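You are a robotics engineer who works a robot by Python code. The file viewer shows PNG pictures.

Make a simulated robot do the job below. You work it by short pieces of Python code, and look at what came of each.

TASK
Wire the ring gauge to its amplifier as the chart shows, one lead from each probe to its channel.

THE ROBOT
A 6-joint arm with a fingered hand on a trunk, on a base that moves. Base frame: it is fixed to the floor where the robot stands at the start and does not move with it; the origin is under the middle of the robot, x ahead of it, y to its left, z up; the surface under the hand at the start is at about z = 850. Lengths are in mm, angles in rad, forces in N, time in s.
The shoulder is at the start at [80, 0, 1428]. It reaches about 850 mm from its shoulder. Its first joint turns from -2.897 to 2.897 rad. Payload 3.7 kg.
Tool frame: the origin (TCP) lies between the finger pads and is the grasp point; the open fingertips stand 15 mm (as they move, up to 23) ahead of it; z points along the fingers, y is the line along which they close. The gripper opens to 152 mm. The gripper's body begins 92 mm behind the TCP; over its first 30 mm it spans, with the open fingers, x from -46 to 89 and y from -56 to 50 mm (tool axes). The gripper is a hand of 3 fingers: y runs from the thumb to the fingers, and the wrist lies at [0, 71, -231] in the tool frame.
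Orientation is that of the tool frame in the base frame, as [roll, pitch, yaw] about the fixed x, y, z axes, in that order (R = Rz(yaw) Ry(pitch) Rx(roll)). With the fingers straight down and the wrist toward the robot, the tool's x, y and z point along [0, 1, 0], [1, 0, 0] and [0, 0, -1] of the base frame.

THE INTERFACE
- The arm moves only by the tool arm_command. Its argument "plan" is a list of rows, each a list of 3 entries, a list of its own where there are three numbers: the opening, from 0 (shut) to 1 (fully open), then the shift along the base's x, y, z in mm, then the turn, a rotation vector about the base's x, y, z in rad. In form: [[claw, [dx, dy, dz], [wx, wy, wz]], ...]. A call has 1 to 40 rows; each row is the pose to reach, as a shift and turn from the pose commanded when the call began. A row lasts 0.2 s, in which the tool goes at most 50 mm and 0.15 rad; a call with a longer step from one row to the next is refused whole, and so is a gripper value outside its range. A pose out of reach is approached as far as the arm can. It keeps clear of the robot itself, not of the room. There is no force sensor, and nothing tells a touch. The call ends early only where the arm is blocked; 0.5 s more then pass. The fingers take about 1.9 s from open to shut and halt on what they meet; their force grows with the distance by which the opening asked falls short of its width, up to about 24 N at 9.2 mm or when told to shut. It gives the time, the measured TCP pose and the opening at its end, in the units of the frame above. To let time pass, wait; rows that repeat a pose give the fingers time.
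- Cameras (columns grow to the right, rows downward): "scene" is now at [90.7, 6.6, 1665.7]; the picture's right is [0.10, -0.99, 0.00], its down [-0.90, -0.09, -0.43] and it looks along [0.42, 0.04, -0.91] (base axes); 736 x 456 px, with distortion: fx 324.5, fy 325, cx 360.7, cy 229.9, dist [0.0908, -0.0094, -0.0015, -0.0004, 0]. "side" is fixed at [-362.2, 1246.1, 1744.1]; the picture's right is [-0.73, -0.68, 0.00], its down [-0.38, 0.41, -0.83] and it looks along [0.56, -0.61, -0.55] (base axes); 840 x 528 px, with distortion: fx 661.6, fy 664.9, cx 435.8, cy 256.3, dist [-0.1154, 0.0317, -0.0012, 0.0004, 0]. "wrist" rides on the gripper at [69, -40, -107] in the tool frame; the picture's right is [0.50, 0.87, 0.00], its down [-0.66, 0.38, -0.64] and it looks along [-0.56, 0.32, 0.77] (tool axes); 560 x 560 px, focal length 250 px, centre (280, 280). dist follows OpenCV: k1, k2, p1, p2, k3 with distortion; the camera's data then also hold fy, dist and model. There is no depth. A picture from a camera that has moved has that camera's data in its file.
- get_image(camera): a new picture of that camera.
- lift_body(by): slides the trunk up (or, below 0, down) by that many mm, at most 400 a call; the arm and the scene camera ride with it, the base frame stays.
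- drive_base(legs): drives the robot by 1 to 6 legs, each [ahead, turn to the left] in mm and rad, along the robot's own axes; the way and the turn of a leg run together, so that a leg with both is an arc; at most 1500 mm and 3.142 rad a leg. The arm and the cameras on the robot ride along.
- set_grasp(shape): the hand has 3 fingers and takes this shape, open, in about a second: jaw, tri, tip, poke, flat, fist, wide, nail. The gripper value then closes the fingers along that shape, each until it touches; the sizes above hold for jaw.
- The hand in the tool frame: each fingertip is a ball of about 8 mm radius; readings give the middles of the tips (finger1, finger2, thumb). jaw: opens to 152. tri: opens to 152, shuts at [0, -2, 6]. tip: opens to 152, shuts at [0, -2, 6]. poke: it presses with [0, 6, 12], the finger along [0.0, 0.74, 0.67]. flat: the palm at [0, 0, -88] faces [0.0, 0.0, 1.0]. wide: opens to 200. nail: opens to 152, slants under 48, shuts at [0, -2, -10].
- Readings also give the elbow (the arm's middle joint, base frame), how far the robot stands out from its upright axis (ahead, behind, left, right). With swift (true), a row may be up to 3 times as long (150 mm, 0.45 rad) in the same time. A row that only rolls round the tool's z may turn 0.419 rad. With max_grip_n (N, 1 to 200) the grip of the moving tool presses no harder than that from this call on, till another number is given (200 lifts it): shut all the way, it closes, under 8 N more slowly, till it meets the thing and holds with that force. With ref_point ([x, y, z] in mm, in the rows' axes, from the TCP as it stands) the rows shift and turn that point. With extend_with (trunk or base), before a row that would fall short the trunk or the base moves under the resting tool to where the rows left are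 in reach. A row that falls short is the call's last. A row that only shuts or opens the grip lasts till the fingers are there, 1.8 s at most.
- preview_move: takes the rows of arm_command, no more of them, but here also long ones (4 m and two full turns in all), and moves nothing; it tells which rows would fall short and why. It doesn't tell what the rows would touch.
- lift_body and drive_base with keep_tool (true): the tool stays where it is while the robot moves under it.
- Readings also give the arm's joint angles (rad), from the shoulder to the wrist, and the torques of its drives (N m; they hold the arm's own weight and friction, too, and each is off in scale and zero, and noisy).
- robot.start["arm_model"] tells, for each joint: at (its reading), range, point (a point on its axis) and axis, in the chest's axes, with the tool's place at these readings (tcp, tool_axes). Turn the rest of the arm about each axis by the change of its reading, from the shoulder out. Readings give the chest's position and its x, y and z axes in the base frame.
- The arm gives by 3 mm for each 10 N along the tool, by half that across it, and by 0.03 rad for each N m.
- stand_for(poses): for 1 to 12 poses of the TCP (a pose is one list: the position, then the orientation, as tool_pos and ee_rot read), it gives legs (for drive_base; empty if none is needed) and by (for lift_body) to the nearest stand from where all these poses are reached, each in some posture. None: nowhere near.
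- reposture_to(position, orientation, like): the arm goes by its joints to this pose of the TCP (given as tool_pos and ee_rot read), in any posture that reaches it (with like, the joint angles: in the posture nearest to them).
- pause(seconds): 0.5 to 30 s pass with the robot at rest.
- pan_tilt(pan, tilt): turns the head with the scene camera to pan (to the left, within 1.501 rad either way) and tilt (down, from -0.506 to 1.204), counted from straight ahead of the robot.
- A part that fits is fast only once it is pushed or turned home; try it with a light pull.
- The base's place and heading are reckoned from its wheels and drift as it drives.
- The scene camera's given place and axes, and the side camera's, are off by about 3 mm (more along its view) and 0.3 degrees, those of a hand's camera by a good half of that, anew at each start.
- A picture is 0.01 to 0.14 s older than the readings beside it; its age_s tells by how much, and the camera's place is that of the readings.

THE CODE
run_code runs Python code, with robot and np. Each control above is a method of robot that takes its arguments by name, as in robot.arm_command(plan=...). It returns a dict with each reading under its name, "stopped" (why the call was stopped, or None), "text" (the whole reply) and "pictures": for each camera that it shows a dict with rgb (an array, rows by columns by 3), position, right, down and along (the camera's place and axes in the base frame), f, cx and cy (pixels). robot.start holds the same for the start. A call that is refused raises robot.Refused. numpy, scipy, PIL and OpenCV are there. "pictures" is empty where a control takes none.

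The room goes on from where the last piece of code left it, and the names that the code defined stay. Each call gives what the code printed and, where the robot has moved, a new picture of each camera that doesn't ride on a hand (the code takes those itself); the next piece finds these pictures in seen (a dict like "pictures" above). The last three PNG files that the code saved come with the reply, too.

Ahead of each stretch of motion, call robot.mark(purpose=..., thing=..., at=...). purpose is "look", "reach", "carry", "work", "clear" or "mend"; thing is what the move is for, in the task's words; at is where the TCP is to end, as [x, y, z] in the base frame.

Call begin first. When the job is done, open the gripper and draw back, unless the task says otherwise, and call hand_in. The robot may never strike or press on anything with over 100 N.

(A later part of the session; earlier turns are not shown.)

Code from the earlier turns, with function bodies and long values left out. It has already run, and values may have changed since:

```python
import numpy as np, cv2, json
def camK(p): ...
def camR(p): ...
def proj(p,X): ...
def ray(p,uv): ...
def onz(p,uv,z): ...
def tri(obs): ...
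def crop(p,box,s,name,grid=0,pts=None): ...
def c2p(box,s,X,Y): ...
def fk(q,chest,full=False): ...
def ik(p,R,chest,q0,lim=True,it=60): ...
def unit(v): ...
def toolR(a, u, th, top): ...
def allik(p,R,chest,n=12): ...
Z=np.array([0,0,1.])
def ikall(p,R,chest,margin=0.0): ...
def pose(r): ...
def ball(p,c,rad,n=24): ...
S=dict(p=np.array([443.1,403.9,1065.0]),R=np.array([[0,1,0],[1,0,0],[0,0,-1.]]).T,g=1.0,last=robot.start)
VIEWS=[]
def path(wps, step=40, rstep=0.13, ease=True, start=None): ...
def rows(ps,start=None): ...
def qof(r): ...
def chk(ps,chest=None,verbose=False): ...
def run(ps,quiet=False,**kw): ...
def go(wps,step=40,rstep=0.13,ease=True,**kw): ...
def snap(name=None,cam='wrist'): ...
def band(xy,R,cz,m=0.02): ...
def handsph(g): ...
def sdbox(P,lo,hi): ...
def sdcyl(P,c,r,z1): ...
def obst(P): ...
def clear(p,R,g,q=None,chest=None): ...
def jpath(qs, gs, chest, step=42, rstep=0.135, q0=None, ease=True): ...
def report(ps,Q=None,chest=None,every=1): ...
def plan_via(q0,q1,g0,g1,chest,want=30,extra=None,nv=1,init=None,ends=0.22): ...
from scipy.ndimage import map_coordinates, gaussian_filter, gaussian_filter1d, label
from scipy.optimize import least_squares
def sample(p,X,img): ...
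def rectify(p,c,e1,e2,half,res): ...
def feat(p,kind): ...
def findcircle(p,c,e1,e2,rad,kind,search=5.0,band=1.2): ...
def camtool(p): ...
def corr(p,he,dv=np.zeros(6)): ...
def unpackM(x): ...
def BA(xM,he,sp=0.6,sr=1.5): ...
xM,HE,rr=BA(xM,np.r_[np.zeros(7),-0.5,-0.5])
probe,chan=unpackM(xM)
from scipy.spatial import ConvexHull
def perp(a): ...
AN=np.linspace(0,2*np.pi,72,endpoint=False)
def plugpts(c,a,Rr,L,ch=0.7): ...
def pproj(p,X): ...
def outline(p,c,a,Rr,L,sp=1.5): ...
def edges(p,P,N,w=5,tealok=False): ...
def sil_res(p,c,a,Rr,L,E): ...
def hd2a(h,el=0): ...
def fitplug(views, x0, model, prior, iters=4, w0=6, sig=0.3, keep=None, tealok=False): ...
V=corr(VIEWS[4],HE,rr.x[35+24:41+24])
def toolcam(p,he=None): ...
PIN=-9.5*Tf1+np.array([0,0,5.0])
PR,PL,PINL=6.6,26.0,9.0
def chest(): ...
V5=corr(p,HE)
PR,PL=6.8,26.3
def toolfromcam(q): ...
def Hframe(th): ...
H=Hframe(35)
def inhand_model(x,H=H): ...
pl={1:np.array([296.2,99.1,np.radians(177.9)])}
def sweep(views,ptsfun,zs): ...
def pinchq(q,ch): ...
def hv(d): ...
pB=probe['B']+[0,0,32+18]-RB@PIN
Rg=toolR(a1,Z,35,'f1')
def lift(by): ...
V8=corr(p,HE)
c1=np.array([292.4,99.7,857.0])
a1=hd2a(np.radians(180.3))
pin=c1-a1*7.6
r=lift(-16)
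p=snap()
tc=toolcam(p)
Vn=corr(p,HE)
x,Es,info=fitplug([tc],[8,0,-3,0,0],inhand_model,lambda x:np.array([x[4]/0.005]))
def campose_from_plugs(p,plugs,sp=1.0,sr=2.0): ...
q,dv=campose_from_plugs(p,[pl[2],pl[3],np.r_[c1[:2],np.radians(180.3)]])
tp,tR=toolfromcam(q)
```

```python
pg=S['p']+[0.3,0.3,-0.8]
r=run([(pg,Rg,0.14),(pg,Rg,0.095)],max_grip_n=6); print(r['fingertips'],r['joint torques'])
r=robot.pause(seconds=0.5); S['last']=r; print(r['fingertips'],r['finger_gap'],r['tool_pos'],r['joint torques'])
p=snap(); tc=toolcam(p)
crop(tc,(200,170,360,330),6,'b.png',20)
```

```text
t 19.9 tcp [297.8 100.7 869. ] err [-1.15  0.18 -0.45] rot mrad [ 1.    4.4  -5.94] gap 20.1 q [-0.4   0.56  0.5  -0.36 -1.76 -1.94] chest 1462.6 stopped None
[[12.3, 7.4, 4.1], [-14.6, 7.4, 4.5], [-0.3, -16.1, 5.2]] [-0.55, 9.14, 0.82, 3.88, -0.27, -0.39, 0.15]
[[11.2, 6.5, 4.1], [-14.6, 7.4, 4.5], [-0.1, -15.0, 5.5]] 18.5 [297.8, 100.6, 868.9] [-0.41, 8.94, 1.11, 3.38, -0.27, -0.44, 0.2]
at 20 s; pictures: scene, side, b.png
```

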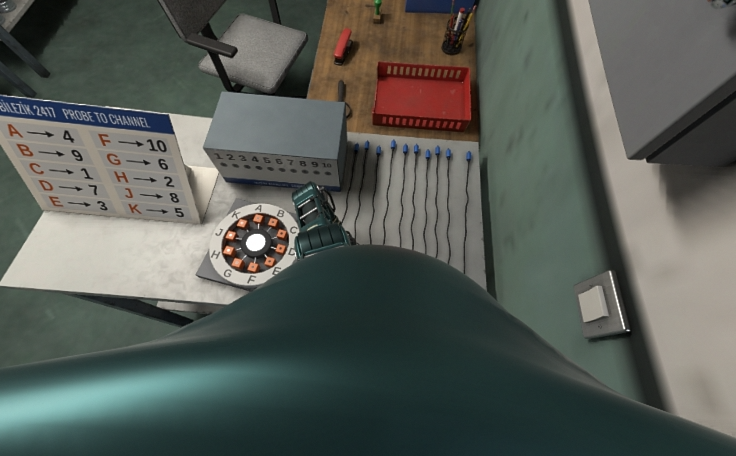

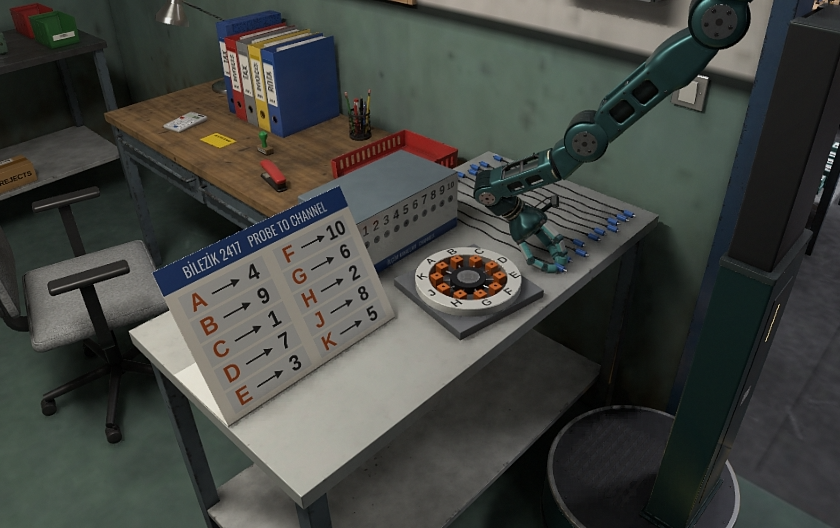

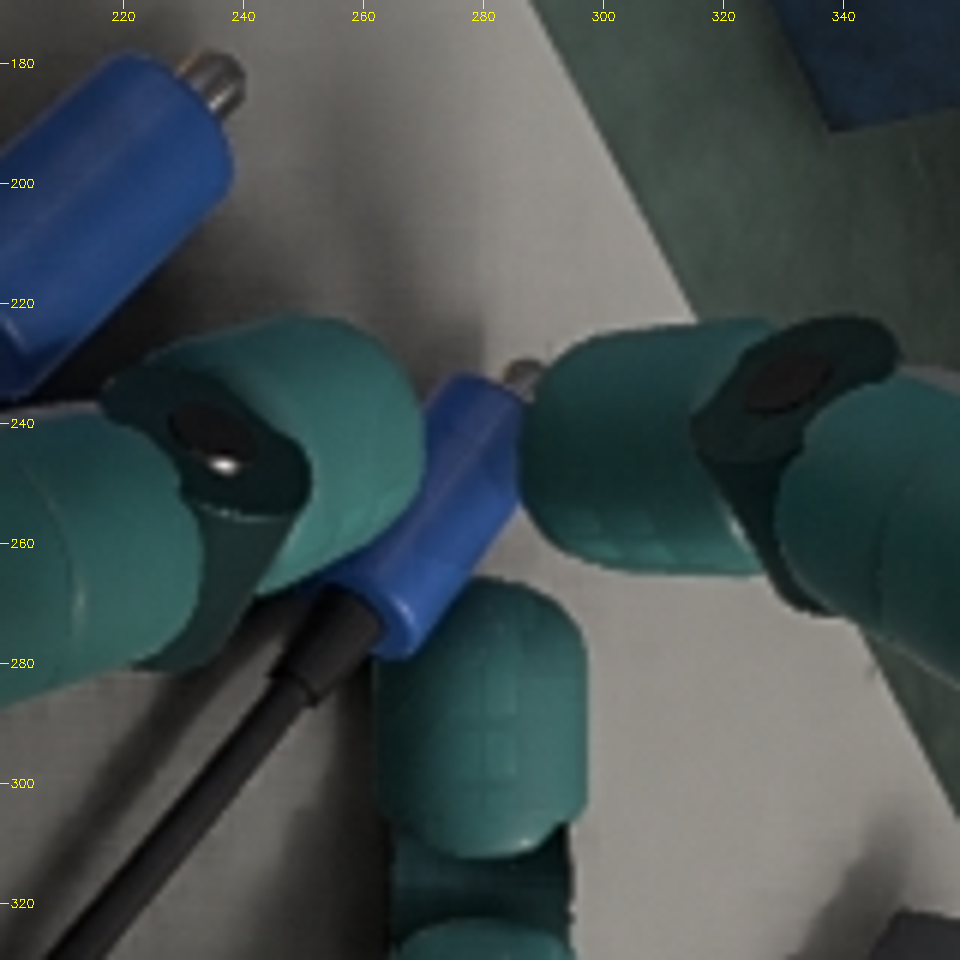

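```python
robot.mark(purpose='carry',thing='near plug of lead 1 to probe B',at=[float(v) for v in pB-[0,0,27]])
r=lift(16); print(r['fingertips'],r['finger_gap'])
p=snap(); tc=toolcam(p); crop(p,(200,170,360,330),6,'b.png',20)
```

```text
lift 21.4 [297.0, 101.5, 885.3] err [-1.95  0.98 -0.15] [0.3, 0.6, 1476.1] None
[[11.2, 6.5, 4.1], [-12.9, 8.0, 5.0], [-0.1, -15.8, 5.4]] 18.4
at 21 s; pictures: scene, side, b.png
```

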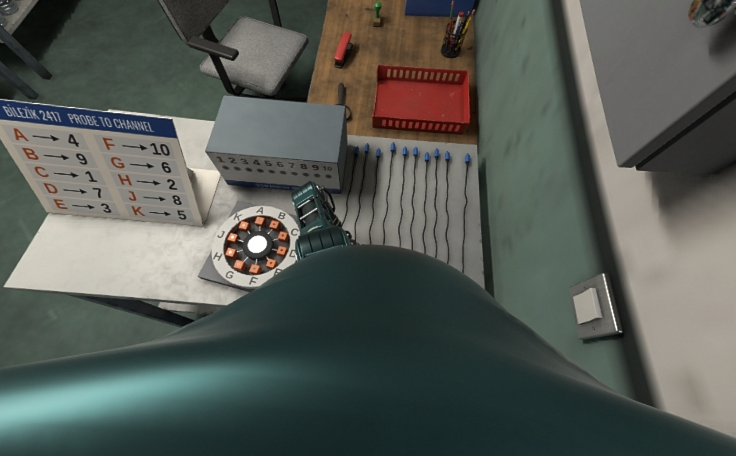

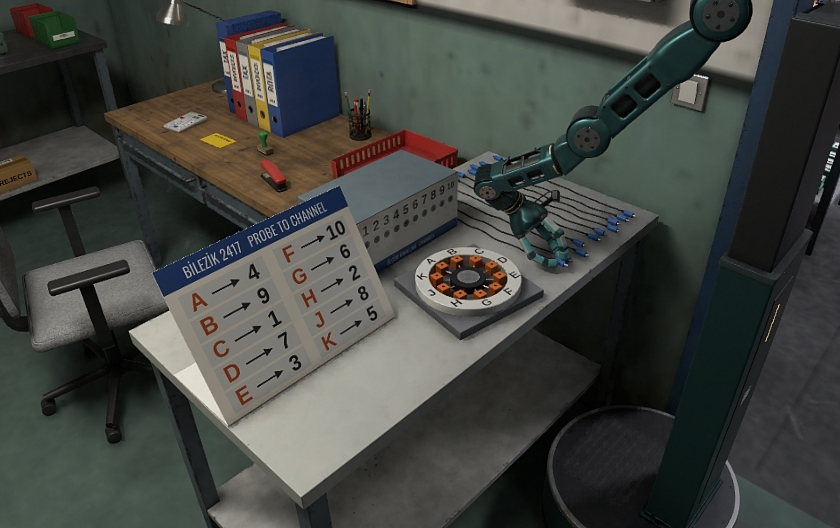

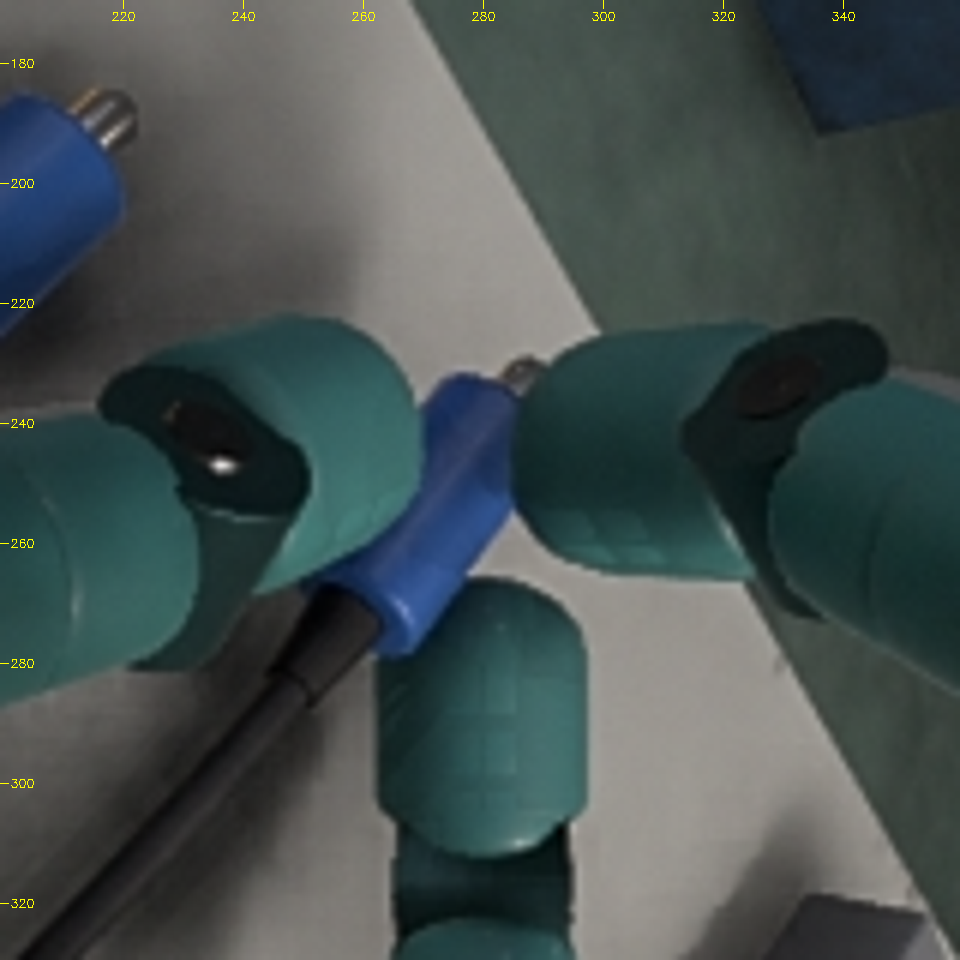

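```python
def edges(p,P,N,w=5,tealok=False,skip=None):
    im=p['rgb'].astype(float); t=np.arange(-w-3,w+3.01,0.2); X=P[:,None,:]+t[None,:,None]*N[:,None,:]
    C=np.stack([map_coordinates(im[:,:,i],[X[...,1],X[...,0]],order=1,mode='nearest') for i in range(3)],-1)
    B=C[...,2]-C[...,1]; E=[];NN=[]
    for i in range(len(P)):
        if skip is not None and skip[i]: continue
        g=-gaussian_filter1d(B[i],4,order=1); j=15+np.argmax(g[15:-15])
        ci=C[i,j-15:j-9].mean(0); co=C[i,j+9:j+15].mean(0)
        bi=ci[2]-ci[1]; bo=co[2]-co[1]
        if bi<15 or bi-bo<15 or bo>0.3*bi or ci[2]<1.6*ci[0]: continue
        teal=co[1]>1.25*co[0]+3
        if teal and not (tealok(P[i]) if callable(tealok) else tealok): continue
        if skip is None and co.mean()<0.45*ci.mean() and not teal and co.max()<60: continue
        dcol=ci-co; f=(C[i]-co)@dcol/(dcol@dcol); fb=(B[i]-bo)/(bi-bo)
        k=np.arange(j-9,j+10); e=t[k[0]]-0.1+0.2*np.clip(0.5*(f[k]+fb[k]),-0.1,1.1).sum()
        E.append(P[i]+N[i]*e); NN.append(N[i])
    return np.array(E).reshape(-1,2),np.array(NN).reshape(-1,2)
def conepts(c,a,prof):
    e1,e2=perp(a); D=np.cos(AN)[:,None]*e1+np.sin(AN)[:,None]*e2
    return np.vstack([c+a*s+D*r for s,r in prof])
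SR=[4.1,2.9,8.0]
def srpts(c,a,sr=None):
    sr=SR if sr is None else sr
    return conepts(c,a,[(-PL/2,sr[0]),(-PL/2-sr[2],sr[1])])
def hullres(uv,E):
    eq=ConvexHull(uv).equations; return (E@eq[:,:2].T+eq[:,2]).max(1)
def hullout(uv,sp=1.5):
    h=uv[ConvexHull(uv).vertices]; h=np.vstack([h,h[:1]])
    d=np.r_[0,np.cumsum(np.linalg.norm(np.diff(h,axis=0),axis=1))]; s=np.arange(0,d[-1],sp)
    f=lambda s:np.c_[np.interp(s%d[-1],d,h[:,0]),np.interp(s%d[-1],d,h[:,1])]
    P=f(s); T=f(s+0.7)-f(s-0.7); N=np.c_[T[:,1],-T[:,0]]; return P,N/np.linalg.norm(N,axis=1)[:,None]
def darkedges(p,P,N,w=1.5):
    im=p['rgb'].astype(float); t=np.arange(-w-2.4,w+2.41,0.2); X=P[:,None,:]+t[None,:,None]*N[:,None,:]
    C=np.stack([map_coordinates(im[:,:,i],[X[...,1],X[...,0]],order=1,mode='nearest') for i in range(3)],-1); L=C.mean(2); E=[]
    for i in range(len(P)):
        g=gaussian_filter1d(L[i],3,order=1); j=12+np.argmax(g[12:-12]); li=L[i,j-11:j-7].mean(); lo=L[i,j+7:j+11].mean(); ci=C[i,j-11:j-7].mean(0); co=C[i,j+7:j+11].mean(0)
        if li>55 or lo-li<18 or lo<1.6*li or ci[1]>1.25*ci[0]+4: continue
        if co[1]>1.25*co[0]+3 and co[2]<1.2*co[1]: continue
        k=np.arange(j-7,j+8); e=t[k[0]]-0.1+0.2*np.clip((lo-L[i,k])/(lo-li),-0.1,1.1).sum(); E.append(P[i]+N[i]*e)
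    return np.array(E).reshape(-1,2)
def alledges(p,c,a,w,tealok=False,sr=None):
    P,N=outline(p,c,a,PR,PL,1.2); uv=pproj(p,srpts(c,a,sr))
    E,_=edges(p,P,N,w,tealok,skip=hullres(uv,P)<1.5)
    P2,N2=hullout(uv,1.2); ax=unit(np.diff(pproj(p,[c,c-a*5]),axis=0)[0])
    m=N2@ax<0.5
    return E,darkedges(p,P2[m],N2[m],min(w,2.5))
def allres(p,c,a,E,sr=None,Rr=None,L=None):
    return np.r_[sil_res(p,c,a,Rr or PR,L or PL,E[0]) if len(E[0]) else [],0.7*hullres(pproj(p,srpts(c,a,sr)),E[1]) if len(E[1]) else []]
def fit2(p,x0,model,prior,w0=5,tealok=False,iters=4,sig=0.3):
    x=np.array(x0,float)
    for it in range(iters):
        c,a=model(x)[:2]; E=alledges(p,c,a,w0 if it==0 else (3 if it==1 else 1.6),tealok)
        if it==0: E=(E[0],E[1][:0])
        r=least_squares(lambda x:np.r_[allres(p,*model(x)[:2],E)/sig,prior(x)],x,loss='cauchy' if it else 'soft_l1',f_scale=1.5,x_scale='jac'); x=r.x
    n=len(E[0])+len(E[1]); sd=np.sqrt(np.diag(np.linalg.pinv(r.jac.T@r.jac)))
    return x,E,dict(n=(len(E[0]),len(E[1])),mad=round(float(np.median(np.abs(r.fun[:n]))*sig),3),sd=sd)
# calibrate the shape on plugs lying on the table
for q,k in [(V,2),(V5,2),(V5,3),(V8,3),(V8,2)]:
    x=np.r_[pl[k],SR,PR,PL]
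    for it in range(3):
        c,a=np.r_[x[:2],857.],hd2a(x[2]); E=alledges(q,c,a,3 if it==0 else 1.6,sr=x[3:6])
        r=least_squares(lambda x:np.r_[allres(q,np.r_[x[:2],857.],hd2a(x[2]),E,x[3:6],x[6],x[7])/0.3,(x[5]-8)/0.05],x,loss='cauchy'); x=r.x
    print(k,x,len(E[0]),len(E[1]),np.median(np.abs(r.fun))*0.3)
f2ok=lambda P:P[1]>262 and P[0]>261
for p in VIEWS[-2:]:
    tc=toolcam(p); x,E,info=fit2(tc,[7,0,-3,0,0],inhand_model,lambda x:np.array([x[4]/0.3]),tealok=f2ok); print(x,np.degrees(x[3:]),info)
    x,E,info=fit2(tc,[7,0,-3,0,0],inhand_model,lambda x:np.array([x[4]/0.3,x[1]/0.2]),tealok=f2ok); print(x,np.degrees(x[3:]),info)
crop(tc,(220,200,320,300),10,'b.png',20,np.vstack(E))
```

```text
2 [304.13  58.24   3.13   3.94   3.09   8.     6.75  26.31] 93 24 0.05327539467713649
2 [303.36  58.23   3.12   3.83   2.86   8.     6.75  26.58] 105 21 0.07823719759778669
3 [287.69  10.41   3.14   3.64   3.33   8.     6.81  26.55] 132 25 0.09736180947318473
3 [288.51  10.8    3.14   3.8    5.     8.     6.82  26.34] 134 18 0.09611191045192413
2 [303.97  58.41   3.12   3.59   2.6    8.     6.66  26.44] 81 15 0.06108613963260723
[ 7.92 -0.23 -2.07 -0.02  0.  ] [-1.21  0.03] {'n': (46, 15), 'mad': 0.172, 'sd': array([0.71, 0.64, 0.87, 0.01, 0.02])}
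[ 7.7  -0.04 -1.77 -0.02 -0.  ] [-1.41 -0.25] {'n': (47, 15), 'mad': 0.169, 'sd': array([0.22, 0.19, 0.27, 0.01, 0.01])}
[ 8.89 -0.95 -3.33 -0.01  0.03] [-0.45  1.53] {'n': (44, 28), 'mad': 0.11, 'sd': array([0.45, 0.39, 0.57, 0.01, 0.02])}
[ 8.29 -0.43 -2.59 -0.02  0.01] [-0.98  0.66] {'n': (45, 29), 'mad': 0.144, 'sd': array([0.45, 0.4 , 0.57, 0.01, 0.02])}
at 21 s; pictures: b.png
```

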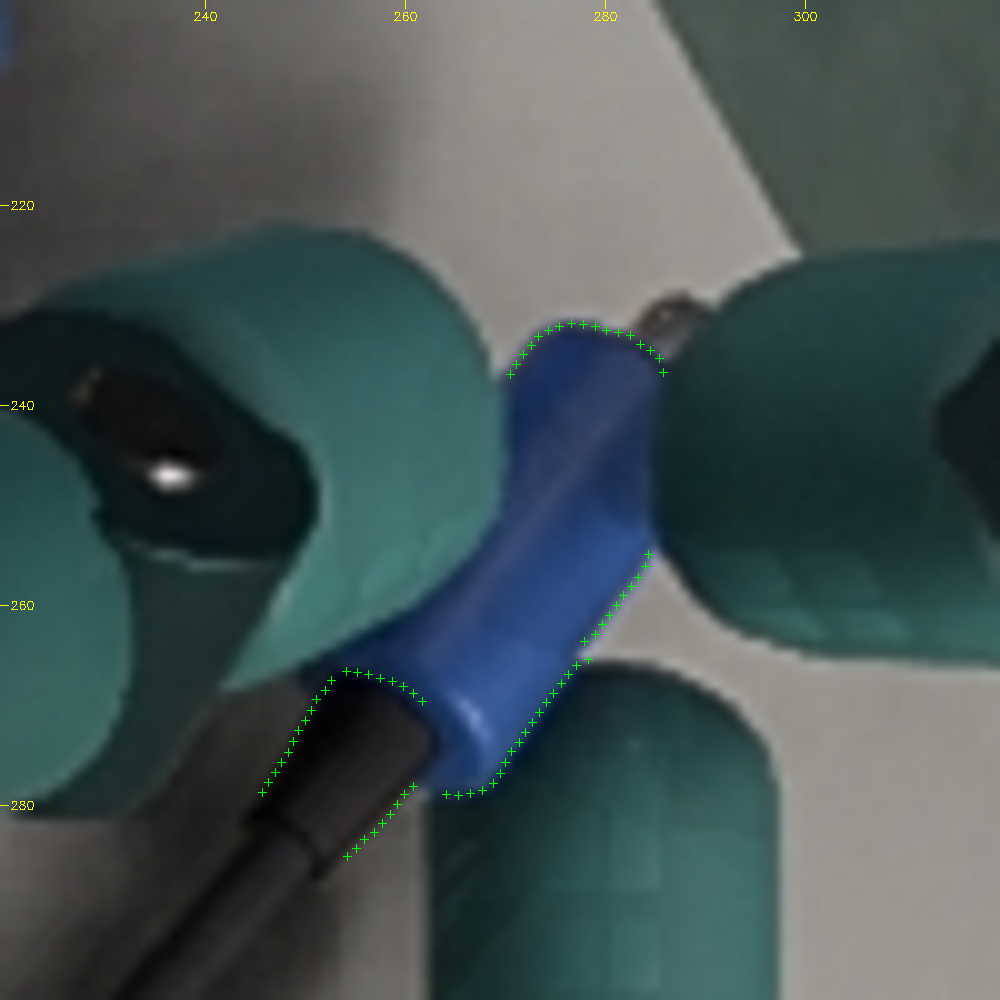

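```python
SR=[3.9,2.9,8.0]
def handsph(g):
    rm=8+76*g; rm=max(rm,13); rc=rm+2.5; o=[]
    kn=min(62,48+0.35*(rm-13)); dip=min(rm+15,86)
    for an in (30,150,270):
        d=np.array([np.cos(np.radians(an)),np.sin(np.radians(an)),0])
        for z,r,rad in [(5,rc,10.5),(-11,dip,11),(-26,(dip+kn)/2,11),(-42,kn,12),(-68,(kn+38)/2,12)]:
            o.append(np.r_[d*r+[0,0,z],rad])
        o.append(np.r_[d*32+[0,0,-100],20])
    o+= [[0,0,-120,36],[0,15,-165,36],[0,43,-198,34],[0,71,-231,36],[75,-43,-114,18],[55,-32,-128,12]]
    return np.array(o,float)
ch=chest()
q1=np.array([-0.39,0.44,0.74,-0.30,-1.93,-2.02]); q15=np.array([-0.38,0.35,0.80,-0.13,-1.955,-2.15]); q2=np.array([-0.38,0.12,0.93,0.20,-1.955,-2.36])
ps,Q=jpath([q1,q15,q2],[0.095]*3,ch,step=32); report(ps,Q,ch); print([pinchq(q,ch) for q in (q1,q15,q2)])
print(robot.preview_move(plan=rows(ps))['text'])
def tipof(x): c,a=inhand_model(x)[:2]; return c+a*(PL/2+PINL),a
XH=np.array([7.8,0,-1.9,np.radians(-1),0])
def align(x,a_w,u_w):
    # tool orientation that puts the held plug's axis on a_w with the top finger toward u_w
    tip,a=tipof(x); u=unit(H[:,2]-a*(a@H[:,2])); a_w=unit(a_w); u_w=unit(np.array(u_w,float)-a_w*(a_w@np.array(u_w,float)))
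    return np.c_[a_w,np.cross(u_w,a_w),u_w]@np.c_[a,np.cross(u,a),u].T
RB=align(XH,-Z,hv(195)); pB=probe['B']+[0,0,16]-RB@tipof(XH)[0]; qB=ikall(pB,RB,ch)[0]; print(pB,qB)
def plugobst(p,R,g):
    t=p+R@tipof(XH)[0]; o=obst(t[None]); return dict(tip=min(o['table'][0],o['gauge'][0],o['amp'][0])+5)
v=plan_via(q2,qB,0.095,0.095,ch,want=45,nv=2,extra=plugobst,ends=0.15); print(v)
ps2,Q2=jpath(v+[qB],[0.095]*3,ch,q0=q2); report(ps2,Q2,ch)
print([round(np.linalg.norm(p-[557,110,857])) for p,_,_ in ps+ps2])
print(robot.preview_move(plan=rows(ps+ps2))['text'])
```

```text
0 [293. 103. 894.] z [-0.83  0.01 -0.56] g0.10 [('table', 22), ('gauge', 47)] [-0.4   0.5   0.64 -0.35 -1.86 -1.97]
1 [265. 105. 901.] z [-0.87  0.06 -0.48] g0.10 [('table', 28), ('gauge', 55)] [-0.39  0.42  0.75 -0.28 -1.94 -2.04]
2 [241. 111. 903.] z [-0.91  0.1  -0.4 ] g0.10 [('table', 27), ('gauge', 59)] [-0.38  0.38  0.78 -0.2  -1.95 -2.1 ]
3 [216. 116. 904.] z [-0.94  0.13 -0.32] g0.10 [('table', 21), ('gauge', 63)] [-0.38  0.34  0.81 -0.11 -1.96 -2.17]
4 [188. 120. 905.] z [-0.96  0.15 -0.23] g0.10 [('table', 14), ('gauge', 71)] [-0.38  0.28  0.84 -0.02 -1.96 -2.23]
5 [159. 122. 906.] z [-0.97  0.18 -0.15] g0.10 [('table', 19), ('gauge', 79)] [-0.38  0.22  0.88  0.07 -1.96 -2.29]
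6 [128. 123. 909.] z [-0.98  0.19 -0.06] g0.10 [('table', 18), ('gauge', 81)] [-0.38  0.15  0.91  0.16 -1.96 -2.34]
7 [115. 122. 911.] z [-0.98  0.2  -0.03] g0.10 [('table', 23), ('gauge', 82)] [-0.38  0.12  0.93  0.2  -1.96 -2.36]
[array([273.18, 105.41, 889.66]), array([221.35, 117.59, 893.65]), array([111.02, 128.69, 902.85])]
every row is in reach
fingertips at the last pose, as now bent (base frame): [[108.0, 116.0, 920.0], [112.0, 138.0, 912.0], [108.0, 117.0, 896.0]]
[446.5  276.74 940.24] [-0.99  0.17  1.38 -1.12 -1.42 -1.06]
[array([-0.38, -0.22,  1.95, -0.34, -1.98, -2.39]), array([-0.58, -0.07,  1.93, -0.63, -1.97, -2.32])]
0 [108. 117. 907.] z [-0.98  0.19 -0.07] g0.10 [('table', 26), ('gauge', 92)] [-0.38  0.06  1.04  0.19 -1.96 -2.36]
1 [103. 109. 905.] z [-0.97  0.18 -0.17] g0.10 [('table', 34), ('gauge', 114)] [-0.38 -0.03  1.24  0.16 -1.96 -2.37]
2 [106. 100. 907.] z [-0.94  0.16 -0.29] g0.10 [('table', 44), ('gauge', 131)] [-0.38 -0.1   1.44  0.1  -1.97 -2.38]
3 [117.  92. 912.] z [-0.9   0.14 -0.42] g0.10 [('table', 57), ('gauge', 146)] [-0.38 -0.16  1.61  0.04 -1.97 -2.38]
4 [133.  82. 919.] z [-0.84  0.12 -0.54] g0.10 [('table', 58), ('gauge', 155)] [-0.38 -0.19  1.76 -0.04 -1.98 -2.38]
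5 [152.  70. 926.] z [-0.76  0.09 -0.64] g0.10 [('table', 61), ('gauge', 162)] [-0.38 -0.21  1.87 -0.14 -1.98 -2.39]
6 [170.  54. 932.] z [-0.7   0.04 -0.72] g0.10 [('table', 69), ('gauge', 168)] [-0.38 -0.22  1.94 -0.26 -1.98 -2.39]
7 [187.  37. 934.] z [-0.64 -0.04 -0.77] g0.10 [('table', 69), ('gauge', 169)] [-0.4  -0.2   1.95 -0.39 -1.98 -2.38]
8 [220.  42. 942.] z [-0.56 -0.12 -0.82] g0.10 [('table', 70), ('gauge', 149)] [-0.48 -0.15  1.94 -0.5  -1.98 -2.36]
9 [254.  57. 952.] z [-0.45 -0.19 -0.87] g0.10 [('table', 82), ('gauge', 128)] [-0.57 -0.08  1.93 -0.61 -1.97 -2.33]
10 [283.  74. 961.] z [-0.34 -0.24 -0.91] g0.10 [('table', 90), ('gauge', 110)] [-0.65 -0.03  1.91 -0.71 -1.96 -2.26]
11 [310.  94. 966.] z [-0.22 -0.26 -0.94] g0.10 [('table', 95), ('gauge', 96)] [-0.72  0.01  1.88 -0.8  -1.94 -2.18]
12 [335. 116. 970.] z [-0.09 -0.26 -0.96] g0.10 [('gauge', 80), ('table', 99)] [-0.78  0.05  1.83 -0.88 -1.9  -2.07]
13 [359. 139. 972.] z [ 0.03 -0.25 -0.97] g0.10 [('gauge', 65), ('table', 102)] [-0.84  0.08  1.78 -0.94 -1.84 -1.96]
14 [381. 164. 973.] z [ 0.16 -0.22 -0.96] g0.10 [('gauge', 55), ('table', 103)] [-0.88  0.11  1.73 -1.   -1.78 -1.83]
15 [401. 190. 972.] z [ 0.28 -0.17 -0.95] g0.10 [('gauge', 53), ('table', 102)] [-0.92  0.14  1.66 -1.04 -1.72 -1.68]
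16 [419. 217. 968.] z [ 0.39 -0.1  -0.92] g0.10 [('gauge', 46), ('table', 96)] [-0.96  0.15  1.59 -1.08 -1.64 -1.52]
17 [433. 244. 961.] z [ 0.47 -0.01 -0.88] g0.10 [('gauge', 37), ('table', 87)] [-0.98  0.17  1.51 -1.1  -1.55 -1.34]
18 [444. 268. 948.] z [ 0.54  0.09 -0.84] g0.10 [('gauge', 23), ('table', 73)] [-0.99  0.17  1.42 -1.12 -1.46 -1.15]
19 [447. 277. 940.] z [ 0.56  0.13 -0.82] g0.10 [('gauge', 15), ('table', 65)] [-0.99  0.17  1.38 -1.12 -1.42 -1.06]
[266, 295, 320, 344, 372, 402, 432, 446, 451, 456, 454, 444, 429, 413, 398, 385, 354, 322, 295, 271, 249, 231, 218, 210, 207, 210, 214, 217]
every row is in reach
fingertips at the last pose, as now bent (base frame): [[438.0, 274.0, 929.0], [451.0, 292.0, 940.0], [459.0, 266.0, 941.0]]
at 21 s; pictures: scene, side
```

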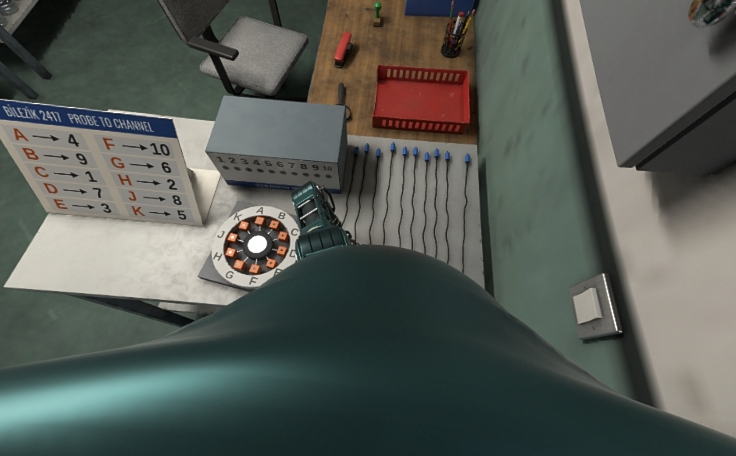

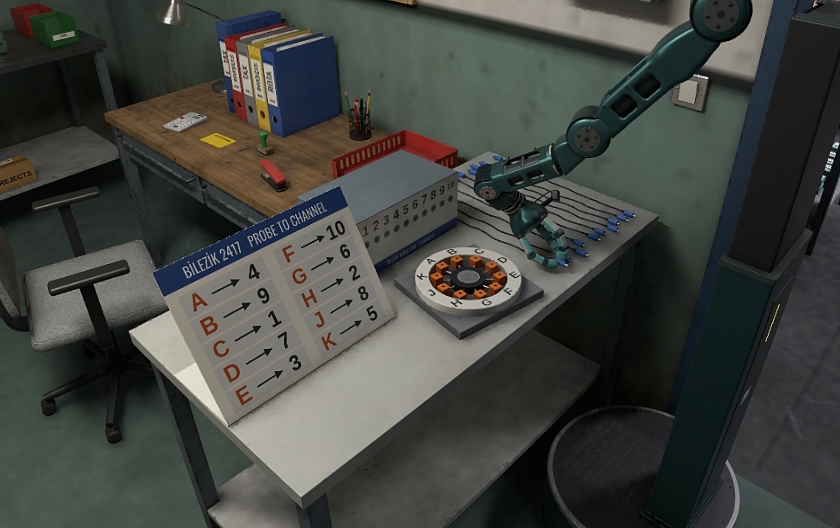

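```python
r=run(ps); print(r['fingertips'])
p=snap('a.png'); tc=toolcam(p)
x,E,info=fit2(tc,XH,inhand_model,lambda x:np.array([x[4]/0.3,x[1]/0.2]),tealok=f2ok); print(x,np.degrees(x[3:]),info)
sd=snap(cam='side'); crop(sd,(400,130,700,330),4,'b.png',20)
```

```text
t 23.4 tcp [114.3 121.4 908. ] err [-0.31 -1.03 -2.79] rot mrad [5.02 3.32 3.24] gap 17.1 q [-0.38  0.12  0.93  0.2  -1.96 -2.37] chest 1476.1 stopped None
[[11.2, 6.5, 4.1], [-12.9, 8.0, 5.0], [-0.1, -15.8, 5.4]]
[ 8.25  0.07 -2.89  0.01 -0.05] [ 0.62 -2.79] {'n': (24, 23), 'mad': 0.176, 'sd': array([0.25, 0.19, 0.31, 0.01, 0.02])}
at 23 s; pictures: scene, side, a.png, b.png
```

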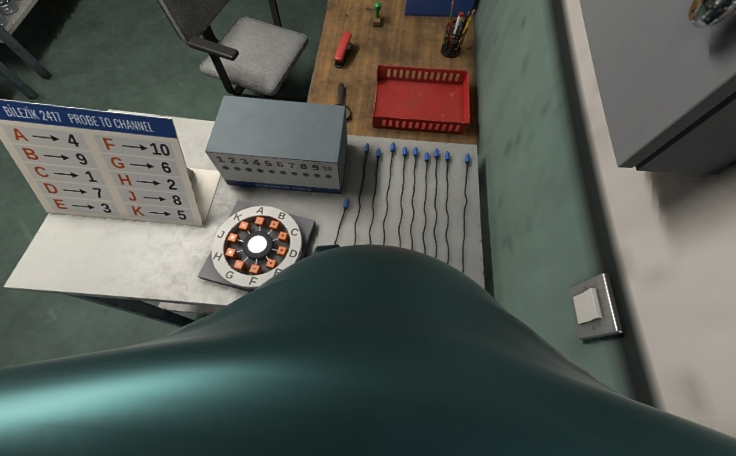

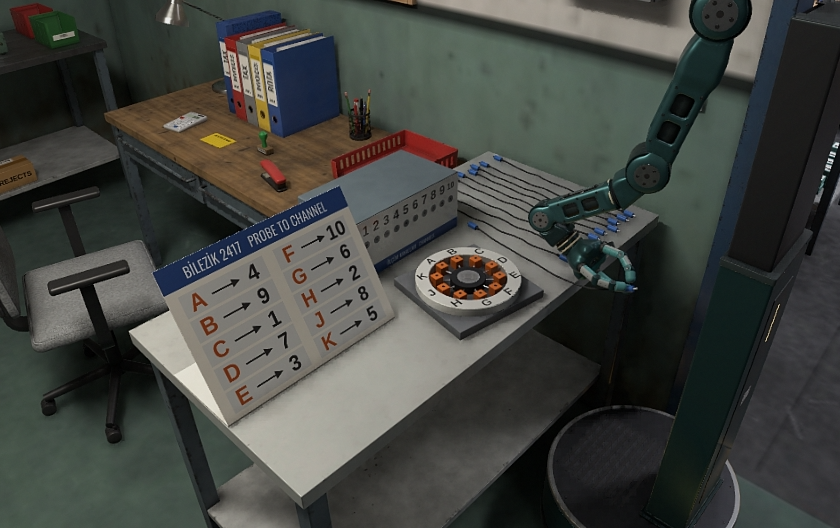

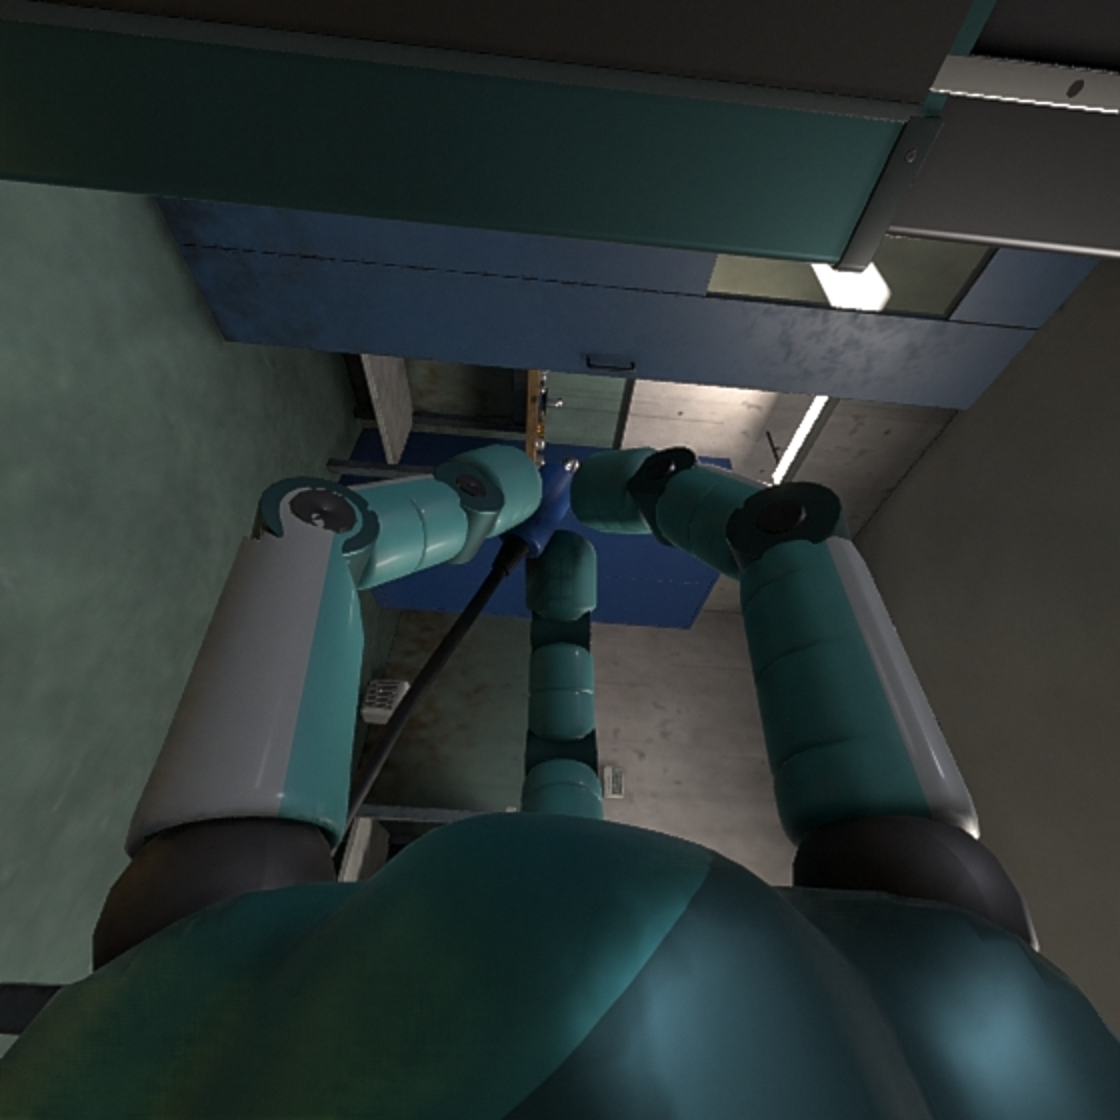

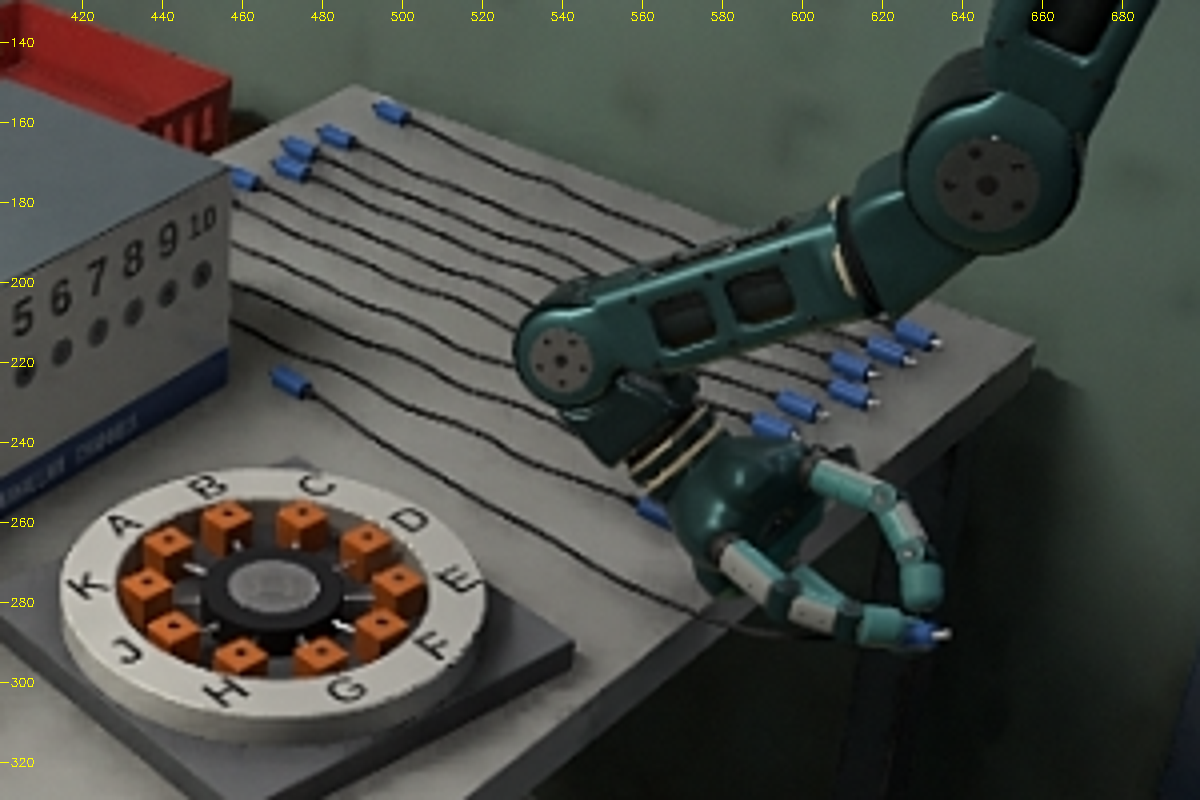

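```python
print(tri([(seen['side'],(472.3,224.8)),(seen['scene'],(345.5,203.5))]))
def plugobst(p,R,g):
    t=p+R@tipof(XH)[0]; o=obst(t[None]); return dict(tip=min(o['table'][0],o['gauge'][0],o['amp'][0])+5,side=t[1]-75,reach=500-np.linalg.norm(p-[552,100,857]))
v=plan_via(qof(S['last']),qB,0.095,0.095,ch,want=45,nv=2,extra=plugobst,ends=0.15); print(v)
ps2,Q2=jpath(v+[qB],[0.095]*3,ch); report(ps2,Q2,ch)
print([round(np.linalg.norm(p-[552,100,857])) for p,_,_ in ps2])
print(robot.preview_move(plan=rows(ps2))['text'])
```

```text
(array([567.65, 101.72, 863.6 ]), [array([-0.73, -0.55]), array([0.16, 0.78])])
[array([-0.6 ,  0.33,  1.52, -0.03, -1.98, -1.99]), array([-0.91,  0.25,  1.63, -0.71, -1.77, -1.28])]
0 [134. 131. 913.] z [-0.98  0.2  -0.09] g0.10 [('table', 22), ('gauge', 84)] [-0.39  0.14  0.98  0.2  -1.96 -2.35]
1 [170. 149. 919.] z [-0.96  0.19 -0.2 ] g0.10 [('table', 27), ('gauge', 69)] [-0.42  0.18  1.07  0.18 -1.96 -2.31]
2 [204. 169. 929.] z [-0.93  0.19 -0.32] g0.10 [('table', 35), ('gauge', 58)] [-0.44  0.21  1.17  0.16 -1.97 -2.28]
3 [237. 189. 941.] z [-0.88  0.2  -0.43] g0.10 [('gauge', 54), ('table', 54)] [-0.47  0.25  1.26  0.13 -1.97 -2.23]
4 [267. 211. 956.] z [-0.81  0.22 -0.54] g0.10 [('gauge', 38), ('table', 76)] [-0.5   0.28  1.35  0.1  -1.98 -2.18]
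5 [293. 233. 972.] z [-0.73  0.24 -0.64] g0.10 [('gauge', 45), ('table', 94)] [-0.54  0.31  1.44  0.05 -1.98 -2.11]
6 [311. 254. 984.] z [-0.64  0.26 -0.73] g0.10 [('gauge', 57), ('table', 107)] [-0.59  0.33  1.51 -0.01 -1.98 -2.02]
7 [319. 268. 984.] z [-0.54  0.27 -0.79] g0.10 [('gauge', 58), ('table', 108)] [-0.65  0.33  1.55 -0.09 -1.97 -1.91]
8 [327. 277. 980.] z [-0.45  0.28 -0.85] g0.10 [('gauge', 55), ('table', 105)] [-0.69  0.32  1.57 -0.18 -1.96 -1.8 ]
9 [338. 284. 975.] z [-0.34  0.28 -0.9 ] g0.10 [('gauge', 51), ('table', 101)] [-0.74  0.31  1.59 -0.27 -1.93 -1.7 ]
10 [349. 289. 972.] z [-0.22  0.27 -0.94] g0.10 [('gauge', 49), ('table', 99)] [-0.78  0.3   1.61 -0.36 -1.91 -1.6 ]
11 [363. 292. 970.] z [-0.1   0.27 -0.96] g0.10 [('gauge', 49), ('table', 99)] [-0.82  0.28  1.62 -0.45 -1.88 -1.51]
12 [377. 294. 971.] z [ 0.03  0.26 -0.97] g0.10 [('gauge', 51), ('table', 101)] [-0.86  0.27  1.63 -0.54 -1.84 -1.42]
13 [393. 294. 974.] z [ 0.15  0.25 -0.96] g0.10 [('gauge', 55), ('table', 105)] [-0.89  0.26  1.63 -0.64 -1.8  -1.33]
14 [410. 292. 979.] z [ 0.28  0.23 -0.93] g0.10 [('gauge', 58), ('table', 108)] [-0.92  0.24  1.63 -0.75 -1.75 -1.26]
15 [426. 288. 976.] z [ 0.4  0.2 -0.9] g0.10 [('gauge', 53), ('table', 103)] [-0.95  0.22  1.59 -0.86 -1.67 -1.18]
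16 [438. 283. 964.] z [ 0.48  0.16 -0.86] g0.10 [('gauge', 40), ('table', 90)] [-0.97  0.2   1.51 -0.97 -1.57 -1.12]
17 [445. 279. 948.] z [ 0.54  0.14 -0.83] g0.10 [('gauge', 23), ('table', 73)] [-0.99  0.18  1.42 -1.07 -1.46 -1.08]
18 [447. 277. 940.] z [ 0.56  0.13 -0.82] g0.10 [('gauge', 15), ('table', 65)] [-0.99  0.17  1.38 -1.12 -1.42 -1.06]
[423, 390, 362, 338, 322, 313, 313, 314, 311, 306, 300, 293, 285, 277, 269, 256, 241, 227, 222]
every row is in reach
fingertips at the last pose, as now bent (base frame): [[438.0, 274.0, 929.0], [451.0, 292.0, 940.0], [458.0, 267.0, 940.0]]
at 23 s; pictures: scene, side
```

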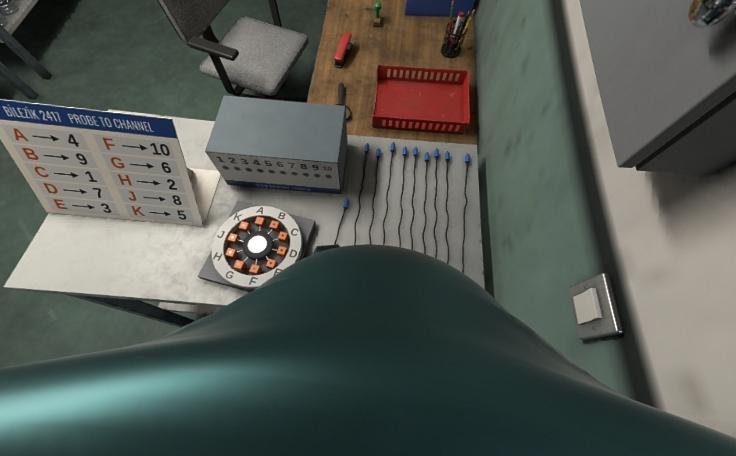

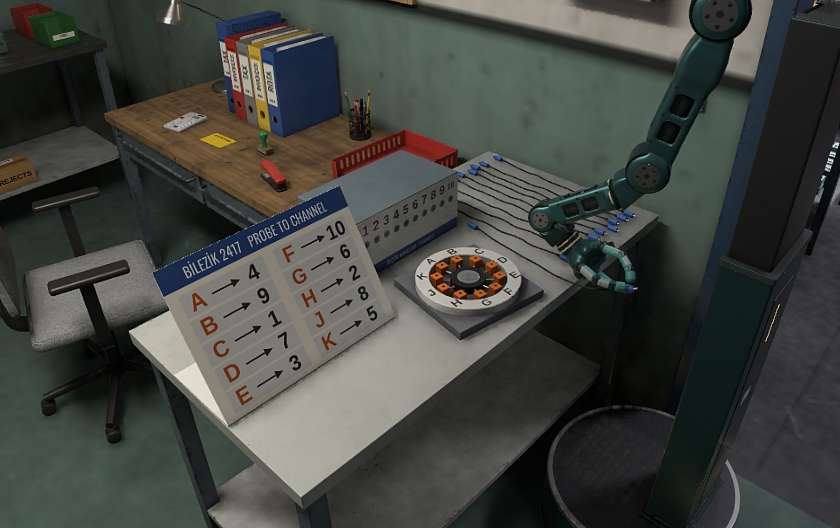

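```python
def showside(name='b.png',box=(360,120,680,350),s=4):
    sd=snap(cam='side'); crop(sd,box,s,name,20); return sd
r=run(ps2[:11]); print(r['fingertips'])
p=snap('a.png'); tc=toolcam(p)
x,E,info=fit2(tc,XH,inhand_model,lambda x:np.array([x[4]/0.3,x[1]/0.2]),tealok=f2ok); print(x,np.degrees(x[3:]),info)
showside()
```

```text
t 26.2 tcp [348.4 290.1 972.6] err [-0.99  1.    0.78] rot mrad [-0.84 -0.23 -4.22] gap 16.6 q [-0.78  0.29  1.61 -0.36 -1.91 -1.6 ] chest 1476.1 stopped None
[[9.6, 6.4, 4.0], [-12.4, 7.1, 5.4], [0.5, -15.1, 4.9]]
[ 8.75  0.1  -2.83  0.    0.05] [0.1  3.05] {'n': (45, 26), 'mad': 0.166, 'sd': array([0.26, 0.22, 0.32, 0.01, 0.01])}
at 26 s; pictures: scene, side, a.png, b.png
```

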